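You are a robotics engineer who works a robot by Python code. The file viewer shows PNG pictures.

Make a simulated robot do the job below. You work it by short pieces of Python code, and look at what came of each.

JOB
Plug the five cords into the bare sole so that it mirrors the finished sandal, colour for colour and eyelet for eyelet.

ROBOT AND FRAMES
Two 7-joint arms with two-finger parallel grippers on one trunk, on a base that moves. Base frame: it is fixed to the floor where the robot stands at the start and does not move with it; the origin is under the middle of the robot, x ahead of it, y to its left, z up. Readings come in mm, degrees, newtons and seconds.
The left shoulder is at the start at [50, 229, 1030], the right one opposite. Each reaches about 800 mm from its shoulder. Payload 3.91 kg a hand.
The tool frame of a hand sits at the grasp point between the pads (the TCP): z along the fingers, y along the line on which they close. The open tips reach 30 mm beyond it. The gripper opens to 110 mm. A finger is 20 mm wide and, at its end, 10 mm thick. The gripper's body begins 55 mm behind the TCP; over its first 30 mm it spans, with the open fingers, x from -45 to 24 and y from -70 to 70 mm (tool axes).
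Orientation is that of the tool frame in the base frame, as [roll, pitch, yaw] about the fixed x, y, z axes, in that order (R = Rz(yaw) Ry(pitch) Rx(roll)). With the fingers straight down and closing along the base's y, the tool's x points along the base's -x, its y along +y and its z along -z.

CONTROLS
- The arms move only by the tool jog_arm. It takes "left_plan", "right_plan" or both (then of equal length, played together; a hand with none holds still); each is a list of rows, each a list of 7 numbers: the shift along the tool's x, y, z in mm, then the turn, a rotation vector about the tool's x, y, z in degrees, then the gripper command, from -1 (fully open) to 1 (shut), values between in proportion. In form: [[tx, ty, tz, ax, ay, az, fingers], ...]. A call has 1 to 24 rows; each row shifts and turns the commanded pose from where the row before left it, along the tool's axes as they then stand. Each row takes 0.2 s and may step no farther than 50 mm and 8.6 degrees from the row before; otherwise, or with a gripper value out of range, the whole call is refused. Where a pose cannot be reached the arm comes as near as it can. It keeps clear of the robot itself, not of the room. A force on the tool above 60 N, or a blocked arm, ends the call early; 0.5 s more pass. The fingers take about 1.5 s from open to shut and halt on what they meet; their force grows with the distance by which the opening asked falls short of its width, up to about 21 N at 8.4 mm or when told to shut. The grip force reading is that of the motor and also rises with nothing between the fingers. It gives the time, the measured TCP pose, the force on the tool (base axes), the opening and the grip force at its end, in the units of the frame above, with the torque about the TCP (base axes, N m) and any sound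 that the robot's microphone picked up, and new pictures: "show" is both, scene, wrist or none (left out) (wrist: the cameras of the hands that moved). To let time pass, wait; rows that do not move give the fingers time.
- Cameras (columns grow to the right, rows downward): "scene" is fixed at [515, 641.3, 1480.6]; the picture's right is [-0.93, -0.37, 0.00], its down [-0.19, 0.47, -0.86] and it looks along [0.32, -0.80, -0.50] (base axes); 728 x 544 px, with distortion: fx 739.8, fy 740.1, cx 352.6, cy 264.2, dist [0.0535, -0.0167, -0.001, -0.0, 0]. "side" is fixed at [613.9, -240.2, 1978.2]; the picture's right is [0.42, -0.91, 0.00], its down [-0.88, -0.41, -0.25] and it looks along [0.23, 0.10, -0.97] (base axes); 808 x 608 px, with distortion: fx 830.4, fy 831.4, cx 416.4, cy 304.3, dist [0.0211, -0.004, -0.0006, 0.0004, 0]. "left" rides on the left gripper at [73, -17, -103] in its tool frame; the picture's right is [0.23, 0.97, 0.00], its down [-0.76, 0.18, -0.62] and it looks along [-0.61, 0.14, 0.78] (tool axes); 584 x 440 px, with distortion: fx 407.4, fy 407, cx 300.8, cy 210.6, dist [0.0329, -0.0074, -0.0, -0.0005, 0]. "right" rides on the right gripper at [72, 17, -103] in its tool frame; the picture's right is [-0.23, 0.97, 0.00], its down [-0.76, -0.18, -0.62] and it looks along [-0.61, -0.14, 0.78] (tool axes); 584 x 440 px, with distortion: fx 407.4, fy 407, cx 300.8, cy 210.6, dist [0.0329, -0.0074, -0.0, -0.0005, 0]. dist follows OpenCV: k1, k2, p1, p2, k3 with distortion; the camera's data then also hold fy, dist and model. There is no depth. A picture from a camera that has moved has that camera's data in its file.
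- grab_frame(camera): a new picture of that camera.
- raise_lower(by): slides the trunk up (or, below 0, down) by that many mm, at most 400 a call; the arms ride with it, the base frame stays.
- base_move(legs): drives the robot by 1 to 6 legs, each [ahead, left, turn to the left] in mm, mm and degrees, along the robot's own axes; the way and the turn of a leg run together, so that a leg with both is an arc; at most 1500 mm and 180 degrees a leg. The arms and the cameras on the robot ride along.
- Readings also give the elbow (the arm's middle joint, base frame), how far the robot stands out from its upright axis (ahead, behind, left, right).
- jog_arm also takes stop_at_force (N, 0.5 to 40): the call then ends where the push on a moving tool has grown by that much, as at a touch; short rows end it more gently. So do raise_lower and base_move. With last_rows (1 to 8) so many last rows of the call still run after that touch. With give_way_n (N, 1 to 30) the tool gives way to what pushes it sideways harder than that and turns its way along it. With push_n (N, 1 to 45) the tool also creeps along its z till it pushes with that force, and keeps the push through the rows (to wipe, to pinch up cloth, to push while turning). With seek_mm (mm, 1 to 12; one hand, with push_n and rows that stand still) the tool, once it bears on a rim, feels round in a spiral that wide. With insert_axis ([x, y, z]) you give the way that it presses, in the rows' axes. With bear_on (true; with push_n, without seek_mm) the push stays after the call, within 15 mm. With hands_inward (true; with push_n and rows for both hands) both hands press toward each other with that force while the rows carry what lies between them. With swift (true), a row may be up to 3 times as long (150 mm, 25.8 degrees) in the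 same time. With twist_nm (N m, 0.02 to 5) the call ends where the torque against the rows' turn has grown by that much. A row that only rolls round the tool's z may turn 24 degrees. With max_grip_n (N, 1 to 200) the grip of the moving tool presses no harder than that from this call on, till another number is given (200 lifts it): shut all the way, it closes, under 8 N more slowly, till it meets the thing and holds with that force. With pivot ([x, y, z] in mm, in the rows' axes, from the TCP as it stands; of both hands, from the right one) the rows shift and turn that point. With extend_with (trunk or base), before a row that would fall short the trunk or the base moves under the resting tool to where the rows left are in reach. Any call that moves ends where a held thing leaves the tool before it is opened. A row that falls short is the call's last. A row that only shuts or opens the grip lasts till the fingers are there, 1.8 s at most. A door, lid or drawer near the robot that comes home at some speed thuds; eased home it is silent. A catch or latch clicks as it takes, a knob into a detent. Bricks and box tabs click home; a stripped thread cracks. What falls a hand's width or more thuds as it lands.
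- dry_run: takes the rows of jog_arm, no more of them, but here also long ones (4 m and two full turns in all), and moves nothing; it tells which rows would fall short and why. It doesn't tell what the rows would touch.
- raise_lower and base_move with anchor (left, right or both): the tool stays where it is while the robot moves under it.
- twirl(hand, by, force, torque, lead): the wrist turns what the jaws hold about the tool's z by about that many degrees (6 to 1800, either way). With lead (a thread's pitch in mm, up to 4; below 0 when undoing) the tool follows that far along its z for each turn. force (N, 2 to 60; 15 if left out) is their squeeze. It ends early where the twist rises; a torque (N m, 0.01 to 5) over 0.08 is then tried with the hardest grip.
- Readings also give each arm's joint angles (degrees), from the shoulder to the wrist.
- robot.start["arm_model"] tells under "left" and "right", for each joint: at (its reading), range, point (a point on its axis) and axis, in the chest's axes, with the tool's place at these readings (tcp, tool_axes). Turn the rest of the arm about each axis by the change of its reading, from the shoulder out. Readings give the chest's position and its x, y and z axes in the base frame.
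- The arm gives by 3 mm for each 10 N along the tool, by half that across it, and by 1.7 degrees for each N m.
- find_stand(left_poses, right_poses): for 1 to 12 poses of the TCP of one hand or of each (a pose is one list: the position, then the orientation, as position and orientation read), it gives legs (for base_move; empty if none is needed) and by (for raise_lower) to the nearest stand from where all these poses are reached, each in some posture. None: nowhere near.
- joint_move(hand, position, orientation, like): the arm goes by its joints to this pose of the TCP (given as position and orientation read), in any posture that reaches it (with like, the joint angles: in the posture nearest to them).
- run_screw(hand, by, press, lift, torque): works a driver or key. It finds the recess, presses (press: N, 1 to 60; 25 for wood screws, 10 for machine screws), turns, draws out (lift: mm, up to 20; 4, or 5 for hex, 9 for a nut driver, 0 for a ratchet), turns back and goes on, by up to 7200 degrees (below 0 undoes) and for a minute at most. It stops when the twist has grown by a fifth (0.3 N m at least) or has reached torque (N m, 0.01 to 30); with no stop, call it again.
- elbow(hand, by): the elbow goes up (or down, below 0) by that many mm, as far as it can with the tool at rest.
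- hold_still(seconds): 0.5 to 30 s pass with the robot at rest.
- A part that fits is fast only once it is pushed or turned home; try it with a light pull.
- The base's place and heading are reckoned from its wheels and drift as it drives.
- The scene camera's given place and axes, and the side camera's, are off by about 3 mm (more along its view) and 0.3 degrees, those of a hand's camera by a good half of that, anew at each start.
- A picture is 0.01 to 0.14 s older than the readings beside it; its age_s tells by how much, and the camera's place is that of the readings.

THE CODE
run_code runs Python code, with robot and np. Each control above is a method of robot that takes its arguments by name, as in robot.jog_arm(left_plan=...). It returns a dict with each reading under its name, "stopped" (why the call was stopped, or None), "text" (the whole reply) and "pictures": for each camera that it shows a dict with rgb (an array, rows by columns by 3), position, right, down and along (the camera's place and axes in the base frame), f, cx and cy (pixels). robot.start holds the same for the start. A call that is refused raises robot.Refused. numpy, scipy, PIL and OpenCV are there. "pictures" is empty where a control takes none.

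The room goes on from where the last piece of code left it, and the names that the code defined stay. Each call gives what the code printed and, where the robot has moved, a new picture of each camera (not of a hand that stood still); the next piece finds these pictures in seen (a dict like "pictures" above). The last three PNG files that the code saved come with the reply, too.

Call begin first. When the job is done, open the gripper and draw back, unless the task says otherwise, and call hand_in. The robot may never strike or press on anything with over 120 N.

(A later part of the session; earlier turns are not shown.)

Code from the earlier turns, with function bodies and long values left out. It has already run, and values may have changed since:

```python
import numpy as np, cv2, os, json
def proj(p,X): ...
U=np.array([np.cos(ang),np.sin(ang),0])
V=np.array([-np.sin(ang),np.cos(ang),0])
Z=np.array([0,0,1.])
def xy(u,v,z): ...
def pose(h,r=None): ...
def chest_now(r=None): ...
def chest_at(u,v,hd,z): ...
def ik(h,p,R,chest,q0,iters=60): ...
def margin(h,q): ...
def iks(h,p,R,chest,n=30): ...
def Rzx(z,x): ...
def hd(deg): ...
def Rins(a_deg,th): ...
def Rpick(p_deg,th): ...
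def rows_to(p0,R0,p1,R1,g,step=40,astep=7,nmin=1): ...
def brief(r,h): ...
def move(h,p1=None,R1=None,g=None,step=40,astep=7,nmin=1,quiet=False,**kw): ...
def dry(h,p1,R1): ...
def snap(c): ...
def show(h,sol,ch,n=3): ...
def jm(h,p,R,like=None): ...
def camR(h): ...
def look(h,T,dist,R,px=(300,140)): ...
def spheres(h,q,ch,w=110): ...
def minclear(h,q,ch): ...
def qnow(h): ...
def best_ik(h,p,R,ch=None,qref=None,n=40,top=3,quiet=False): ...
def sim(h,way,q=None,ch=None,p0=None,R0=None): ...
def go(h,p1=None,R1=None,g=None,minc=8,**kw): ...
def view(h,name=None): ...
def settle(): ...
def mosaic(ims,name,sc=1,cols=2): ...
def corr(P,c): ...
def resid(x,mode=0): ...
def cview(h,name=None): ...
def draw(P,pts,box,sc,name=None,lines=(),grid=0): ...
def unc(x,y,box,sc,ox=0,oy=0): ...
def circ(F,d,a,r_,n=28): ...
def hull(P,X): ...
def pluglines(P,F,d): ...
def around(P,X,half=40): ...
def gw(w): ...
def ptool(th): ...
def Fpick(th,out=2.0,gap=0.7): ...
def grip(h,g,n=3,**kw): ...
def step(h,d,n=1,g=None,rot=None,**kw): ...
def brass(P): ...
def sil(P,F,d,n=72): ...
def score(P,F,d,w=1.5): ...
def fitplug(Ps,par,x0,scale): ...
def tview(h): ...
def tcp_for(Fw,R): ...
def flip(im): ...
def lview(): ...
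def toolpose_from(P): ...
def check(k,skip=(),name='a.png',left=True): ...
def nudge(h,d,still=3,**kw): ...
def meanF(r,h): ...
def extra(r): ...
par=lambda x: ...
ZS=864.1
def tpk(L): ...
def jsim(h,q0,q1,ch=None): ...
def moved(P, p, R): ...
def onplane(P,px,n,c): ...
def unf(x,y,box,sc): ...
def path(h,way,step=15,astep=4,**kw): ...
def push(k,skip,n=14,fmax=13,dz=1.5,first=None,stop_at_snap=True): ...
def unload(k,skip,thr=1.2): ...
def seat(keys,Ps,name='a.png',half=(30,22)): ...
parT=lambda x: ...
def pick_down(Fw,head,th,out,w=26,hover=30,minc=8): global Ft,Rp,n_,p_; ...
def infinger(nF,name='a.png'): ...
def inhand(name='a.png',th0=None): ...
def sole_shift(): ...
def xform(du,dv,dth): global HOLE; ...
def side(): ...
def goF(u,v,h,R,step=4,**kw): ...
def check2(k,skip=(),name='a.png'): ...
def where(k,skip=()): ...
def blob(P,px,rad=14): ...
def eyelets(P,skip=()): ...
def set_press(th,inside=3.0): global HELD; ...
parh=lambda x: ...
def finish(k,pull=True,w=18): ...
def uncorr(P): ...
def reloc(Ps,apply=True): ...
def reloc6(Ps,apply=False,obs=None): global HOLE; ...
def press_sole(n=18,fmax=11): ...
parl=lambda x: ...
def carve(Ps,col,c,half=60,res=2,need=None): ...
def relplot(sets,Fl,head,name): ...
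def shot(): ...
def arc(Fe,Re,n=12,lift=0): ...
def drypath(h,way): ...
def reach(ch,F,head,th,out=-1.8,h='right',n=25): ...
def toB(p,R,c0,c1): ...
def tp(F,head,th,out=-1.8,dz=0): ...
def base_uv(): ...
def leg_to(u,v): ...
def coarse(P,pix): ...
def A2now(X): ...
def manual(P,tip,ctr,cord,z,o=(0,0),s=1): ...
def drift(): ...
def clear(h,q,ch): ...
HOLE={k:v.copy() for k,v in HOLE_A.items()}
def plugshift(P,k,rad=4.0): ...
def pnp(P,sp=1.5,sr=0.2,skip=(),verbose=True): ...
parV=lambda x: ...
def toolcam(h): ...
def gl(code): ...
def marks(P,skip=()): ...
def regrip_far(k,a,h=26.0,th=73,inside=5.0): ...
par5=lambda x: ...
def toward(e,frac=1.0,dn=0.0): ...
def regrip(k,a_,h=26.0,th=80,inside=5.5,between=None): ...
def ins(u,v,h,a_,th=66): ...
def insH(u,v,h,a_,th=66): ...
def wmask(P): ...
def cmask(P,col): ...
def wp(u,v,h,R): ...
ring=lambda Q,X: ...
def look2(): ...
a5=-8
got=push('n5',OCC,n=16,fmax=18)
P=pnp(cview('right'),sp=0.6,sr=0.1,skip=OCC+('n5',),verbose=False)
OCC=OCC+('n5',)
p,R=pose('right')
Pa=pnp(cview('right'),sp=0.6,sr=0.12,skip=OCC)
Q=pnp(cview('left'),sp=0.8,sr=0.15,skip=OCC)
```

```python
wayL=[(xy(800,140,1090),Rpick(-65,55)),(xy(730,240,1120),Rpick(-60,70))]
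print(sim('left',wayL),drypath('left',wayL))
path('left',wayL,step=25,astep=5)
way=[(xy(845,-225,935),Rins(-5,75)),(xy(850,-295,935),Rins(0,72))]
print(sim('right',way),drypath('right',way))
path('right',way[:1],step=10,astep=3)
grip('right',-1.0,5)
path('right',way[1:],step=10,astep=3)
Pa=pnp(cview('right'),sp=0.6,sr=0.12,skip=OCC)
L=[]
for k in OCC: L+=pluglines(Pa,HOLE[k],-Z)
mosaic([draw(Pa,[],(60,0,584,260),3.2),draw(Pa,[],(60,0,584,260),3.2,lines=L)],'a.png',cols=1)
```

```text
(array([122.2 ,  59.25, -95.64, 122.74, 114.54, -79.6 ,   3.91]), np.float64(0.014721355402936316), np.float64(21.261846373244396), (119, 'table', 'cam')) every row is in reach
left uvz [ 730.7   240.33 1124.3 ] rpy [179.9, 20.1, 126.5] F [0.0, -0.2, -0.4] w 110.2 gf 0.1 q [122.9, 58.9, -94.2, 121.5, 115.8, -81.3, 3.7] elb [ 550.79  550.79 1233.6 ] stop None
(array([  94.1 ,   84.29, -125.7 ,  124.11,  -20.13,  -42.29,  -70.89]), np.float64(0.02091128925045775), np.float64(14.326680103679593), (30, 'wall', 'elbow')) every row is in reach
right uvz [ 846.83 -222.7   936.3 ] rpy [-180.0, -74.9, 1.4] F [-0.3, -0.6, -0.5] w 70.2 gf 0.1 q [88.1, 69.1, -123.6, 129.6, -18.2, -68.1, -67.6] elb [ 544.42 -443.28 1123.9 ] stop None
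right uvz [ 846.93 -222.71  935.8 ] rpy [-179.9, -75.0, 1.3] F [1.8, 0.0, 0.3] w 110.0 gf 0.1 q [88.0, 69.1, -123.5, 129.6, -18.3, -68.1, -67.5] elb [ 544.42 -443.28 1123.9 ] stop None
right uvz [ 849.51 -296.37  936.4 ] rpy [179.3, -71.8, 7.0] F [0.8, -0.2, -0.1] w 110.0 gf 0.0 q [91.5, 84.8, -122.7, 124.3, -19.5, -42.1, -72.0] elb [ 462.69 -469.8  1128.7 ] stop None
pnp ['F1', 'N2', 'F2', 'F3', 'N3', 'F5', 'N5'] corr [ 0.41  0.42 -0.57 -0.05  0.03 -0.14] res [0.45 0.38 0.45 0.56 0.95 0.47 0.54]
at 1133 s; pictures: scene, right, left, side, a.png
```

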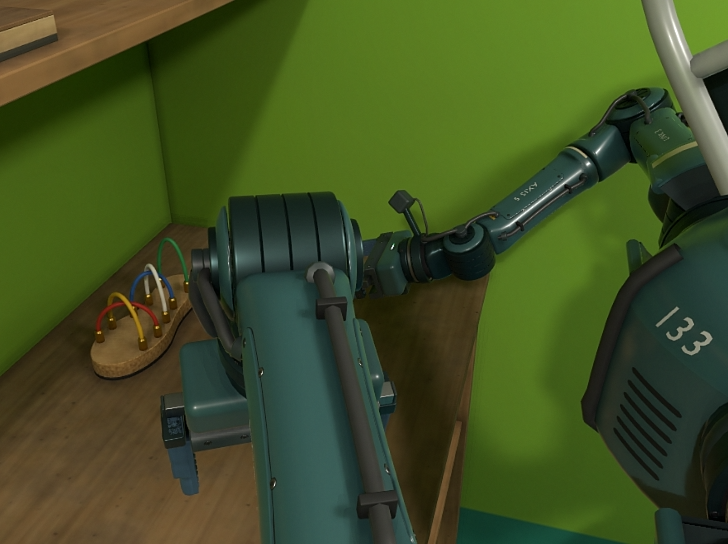

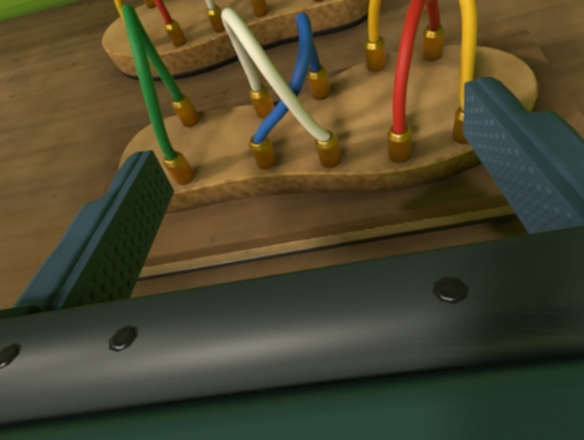

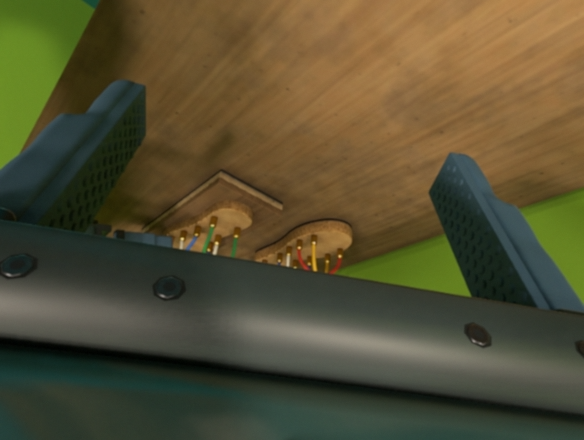

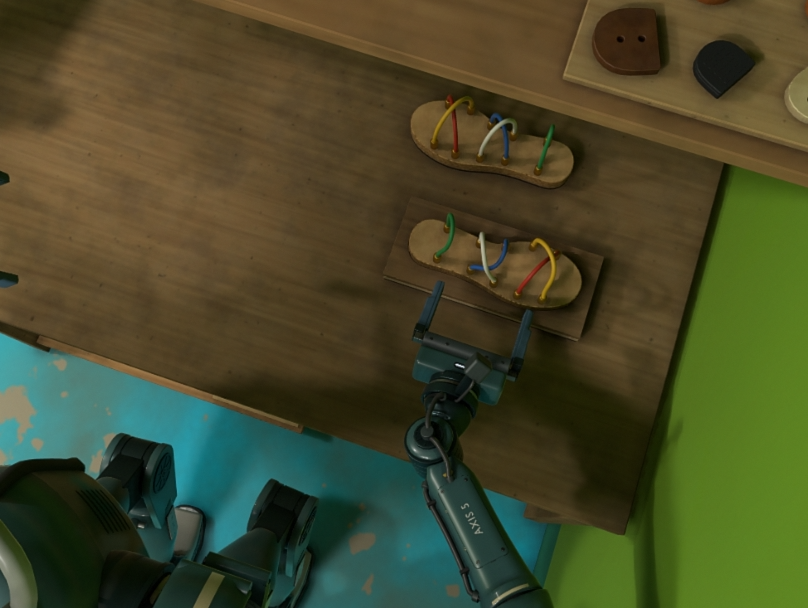

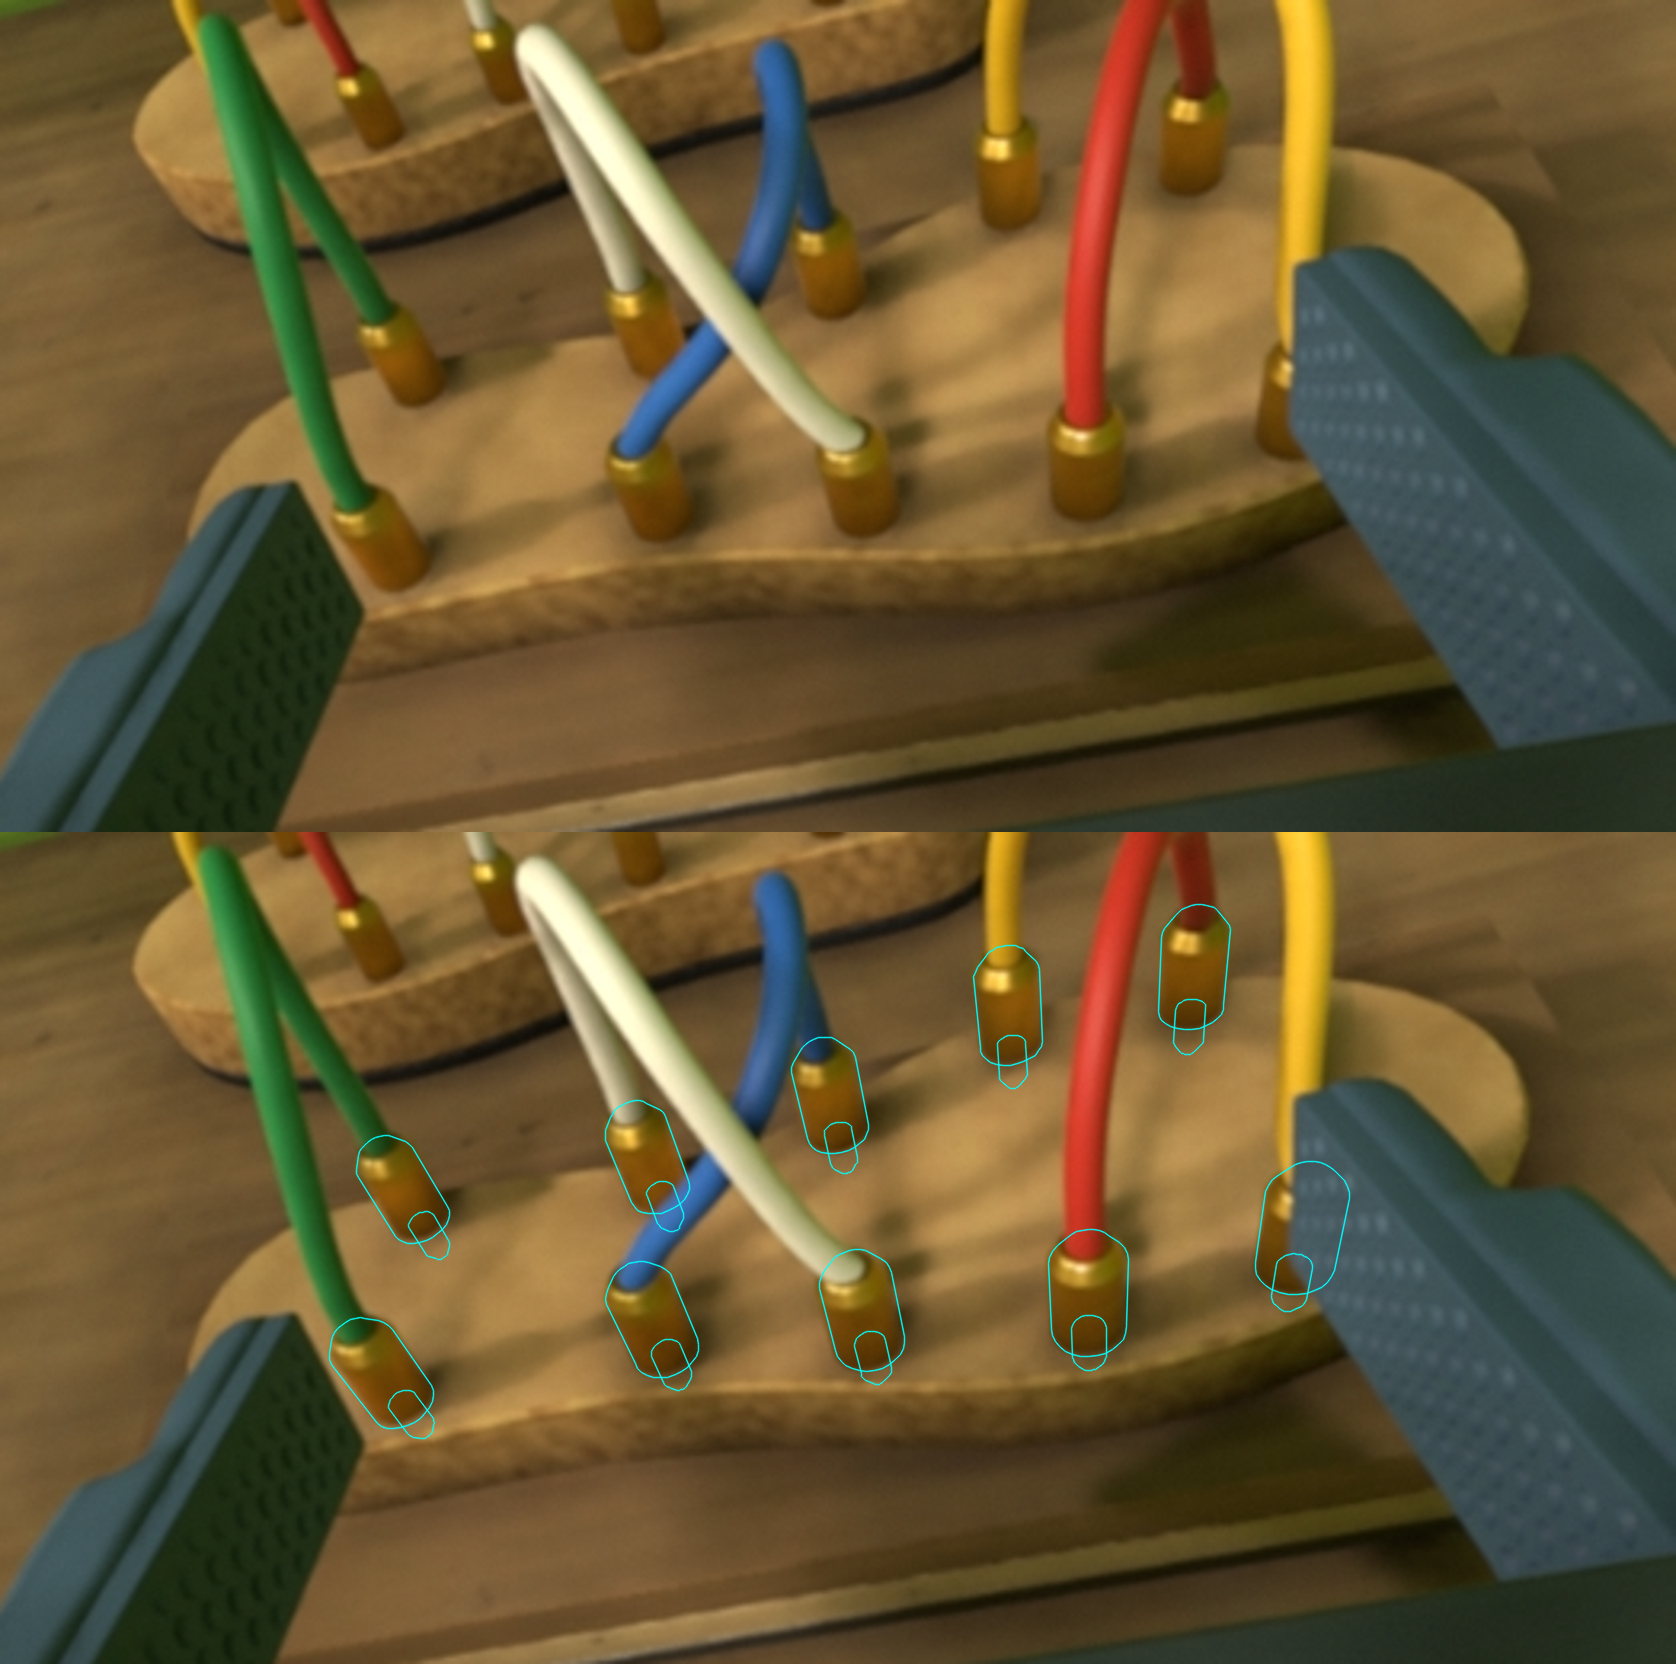

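```python
way=[(xy(835,-225,965),Rins(-8,68)),(xy(790,-120,1050),Rins(-20,40))]
print(sim('right',way),drypath('right',way))
q_,e_,mg_,w_=sim('right',way)
if w_[0]>15 and 'every row' in drypath('right',way):
    path('right',way,step=15,astep=4)
r=robot.hold_still(seconds=3);print(r['text'][:900])
Sd=side()
def rect(P,u0,u1,v0,v1,z,s=4):
    us=np.linspace(u0,u1,int(abs(u1-u0)*s));vs=np.linspace(v0,v1,int(abs(v1-v0)*s))
    UU,VV=np.meshgrid(us,vs,indexing='ij');X_=UU[...,None]*U+VV[...,None]*V+z*Z
    px=np.array(proj(P,X_.reshape(-1,3))).reshape(len(us),len(vs),2).astype(np.float32)
    return cv2.remap(P['rgb'],px[...,0],px[...,1],cv2.INTER_CUBIC)
import cv2
A=rect(Sd,1035,885,-140,-450,ZS+10)
fin=rect(Sd,1215,1065,-140,-450,ZS)
mosaic([np.clip(A*1.5,0,255).astype(np.uint8),np.clip(fin[:,::-1]*1.5,0,255).astype(np.uint8)],'a.png',cols=1)
```

```text
(array([110.19,  47.23, -98.56, 132.9 ,  65.71, -96.11, -75.52]), np.float64(0.07884524067262678), np.float64(4.956902163072385), (33, 'wall', 'elbow')) every row is in reach
right uvz [ 789.17 -118.4  1049.6 ] rpy [-179.9, -40.1, -13.4] F [-0.4, 0.1, 0.0] w 110.0 gf 0.0 q [107.7, 47.2, -95.9, 133.3, 64.9, -97.9, -75.8] elb [ 634.21 -371.58 1205.6 ] stop None
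clock: 1139.2
left_position: [699.0, 321.4, 1124.2]
left_orientation: [179.9, 19.9, 126.5]
left_force: [0.5, -0.3, 0.4]
left_mean force: [-0.04, 0.07, 0.03]
left_torque: [-0.02, 0.0, 0.01]
left_width: 110.2
left_finger_force: 0.1
left_joint angles: [122.9, 58.8, -94.2, 121.5, 115.8, -81.3, 3.7]
left_elbow: [484.9, 609.6, 1233.6]
right_position: [797.5, -28.3, 1049.5]
right_orientation: [-179.9, -40.2, -13.3]
right_force: [-0.4, 0.1, -0.3]
right_mean force: [-0.03, 0.04, 0.03]
right_torque: [-0.02, 0.02, 0.04]
right_width: 110.0
right_finger_force: 0.1
right_joint angles: [107.7, 47.2, -96.0, 133.3, 64.8, -97.8, -75.8]
right_elbow: [671.7, -301.6, 1203.7]
trunk travel left (down, up): [-361.0, 142.0]
robot x, y, heading: [352.4, 104.0, 7.5]
stands out: [472.0, 295.0, 545.0, 504.0]
chest position: [350.8, 104.2, 1139.3]
chest axes: [[0.9915, 0.1301, 0.0], [-0.1301, 0.9915, 0.0], [0.0, 0.0,
at 1139 s; pictures: scene, right, side, a.png
```

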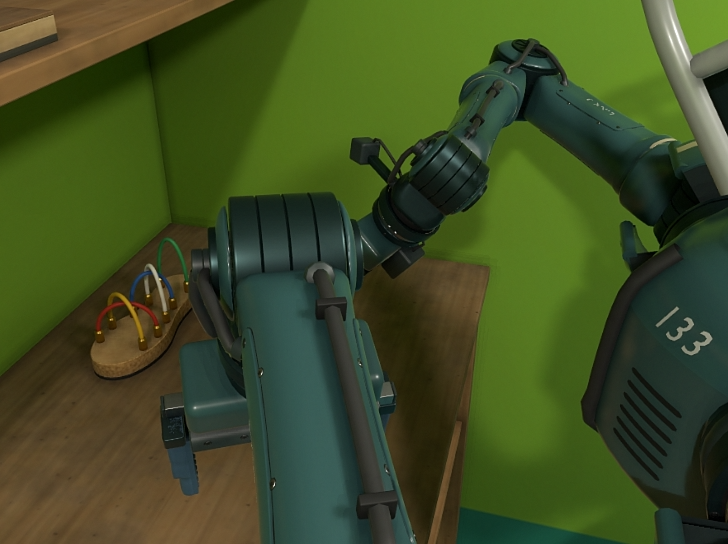

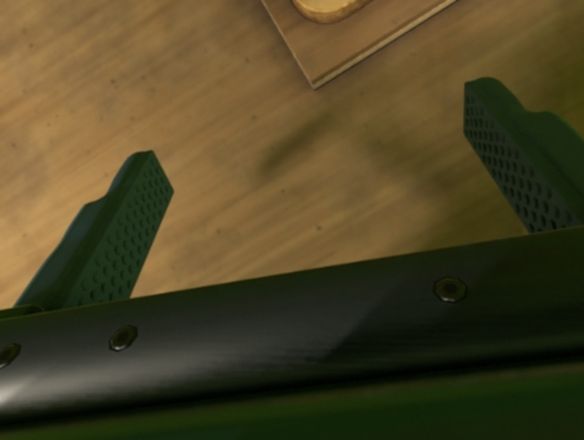

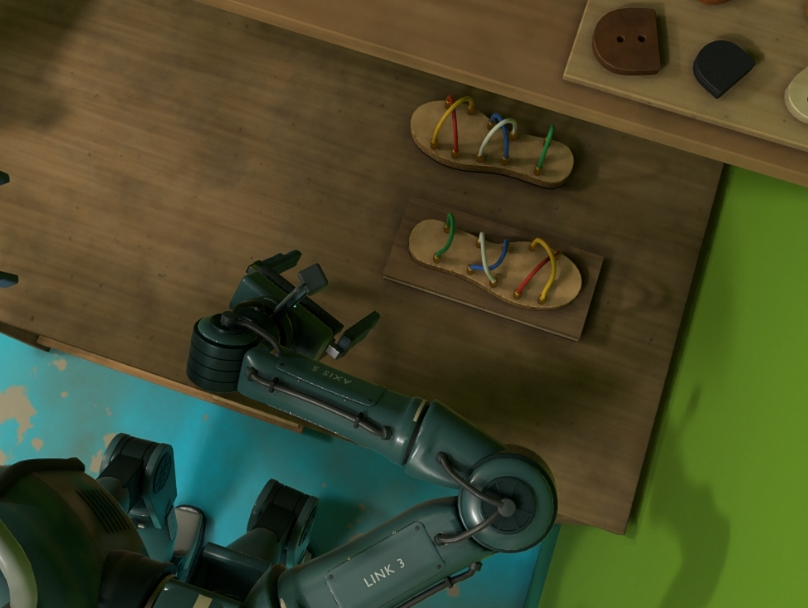

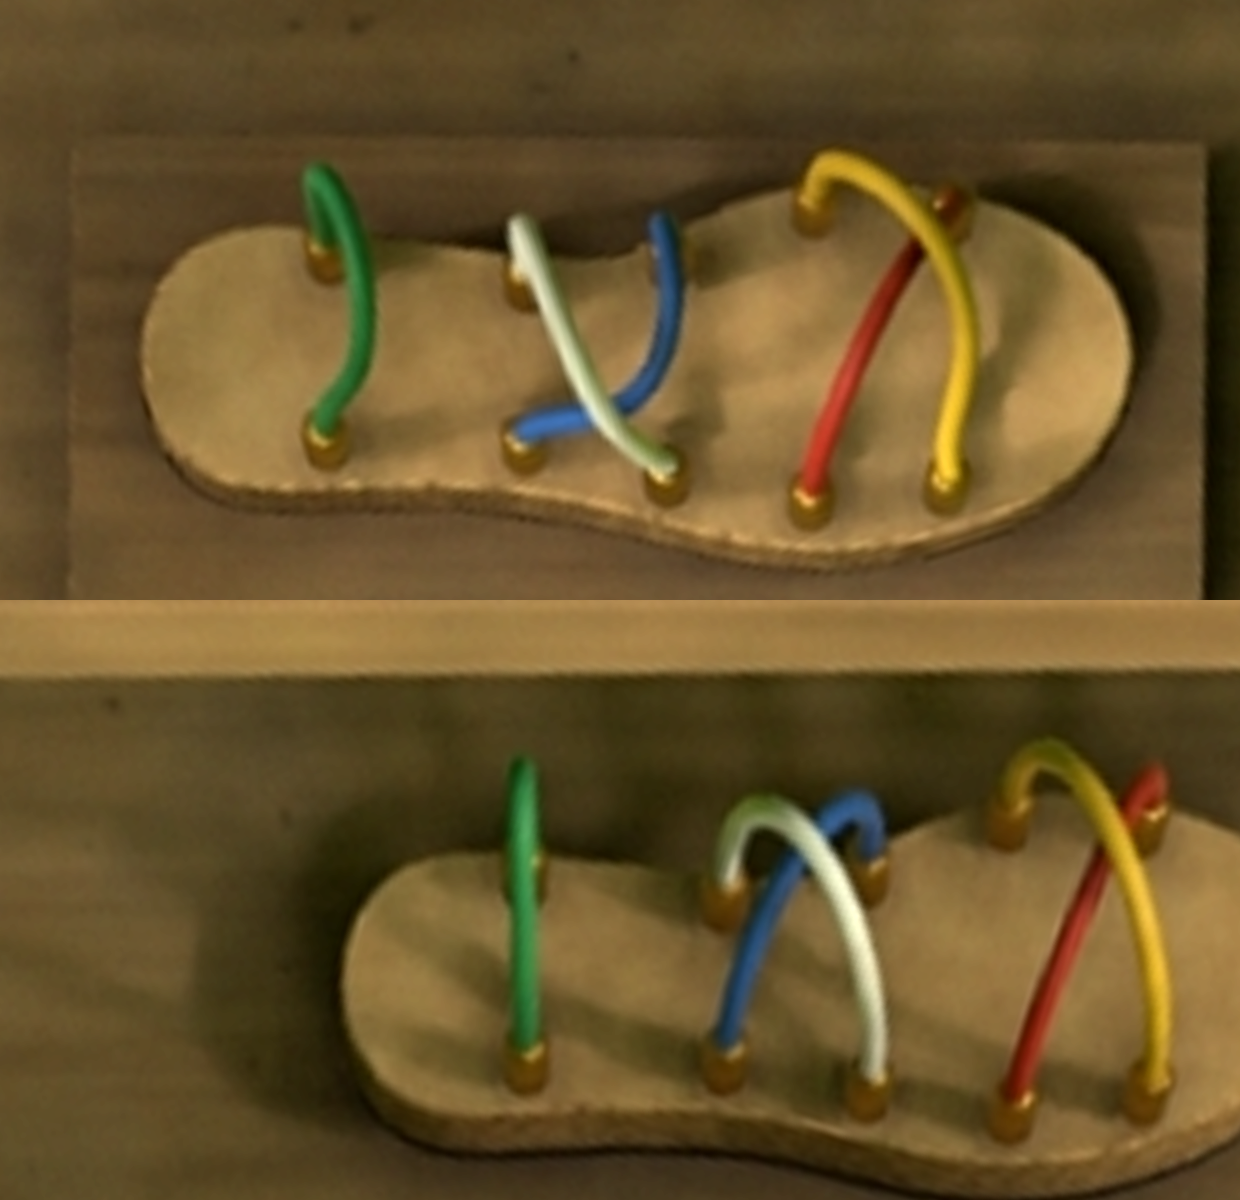

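Request:
hand_in()

```text
Handed in.
```

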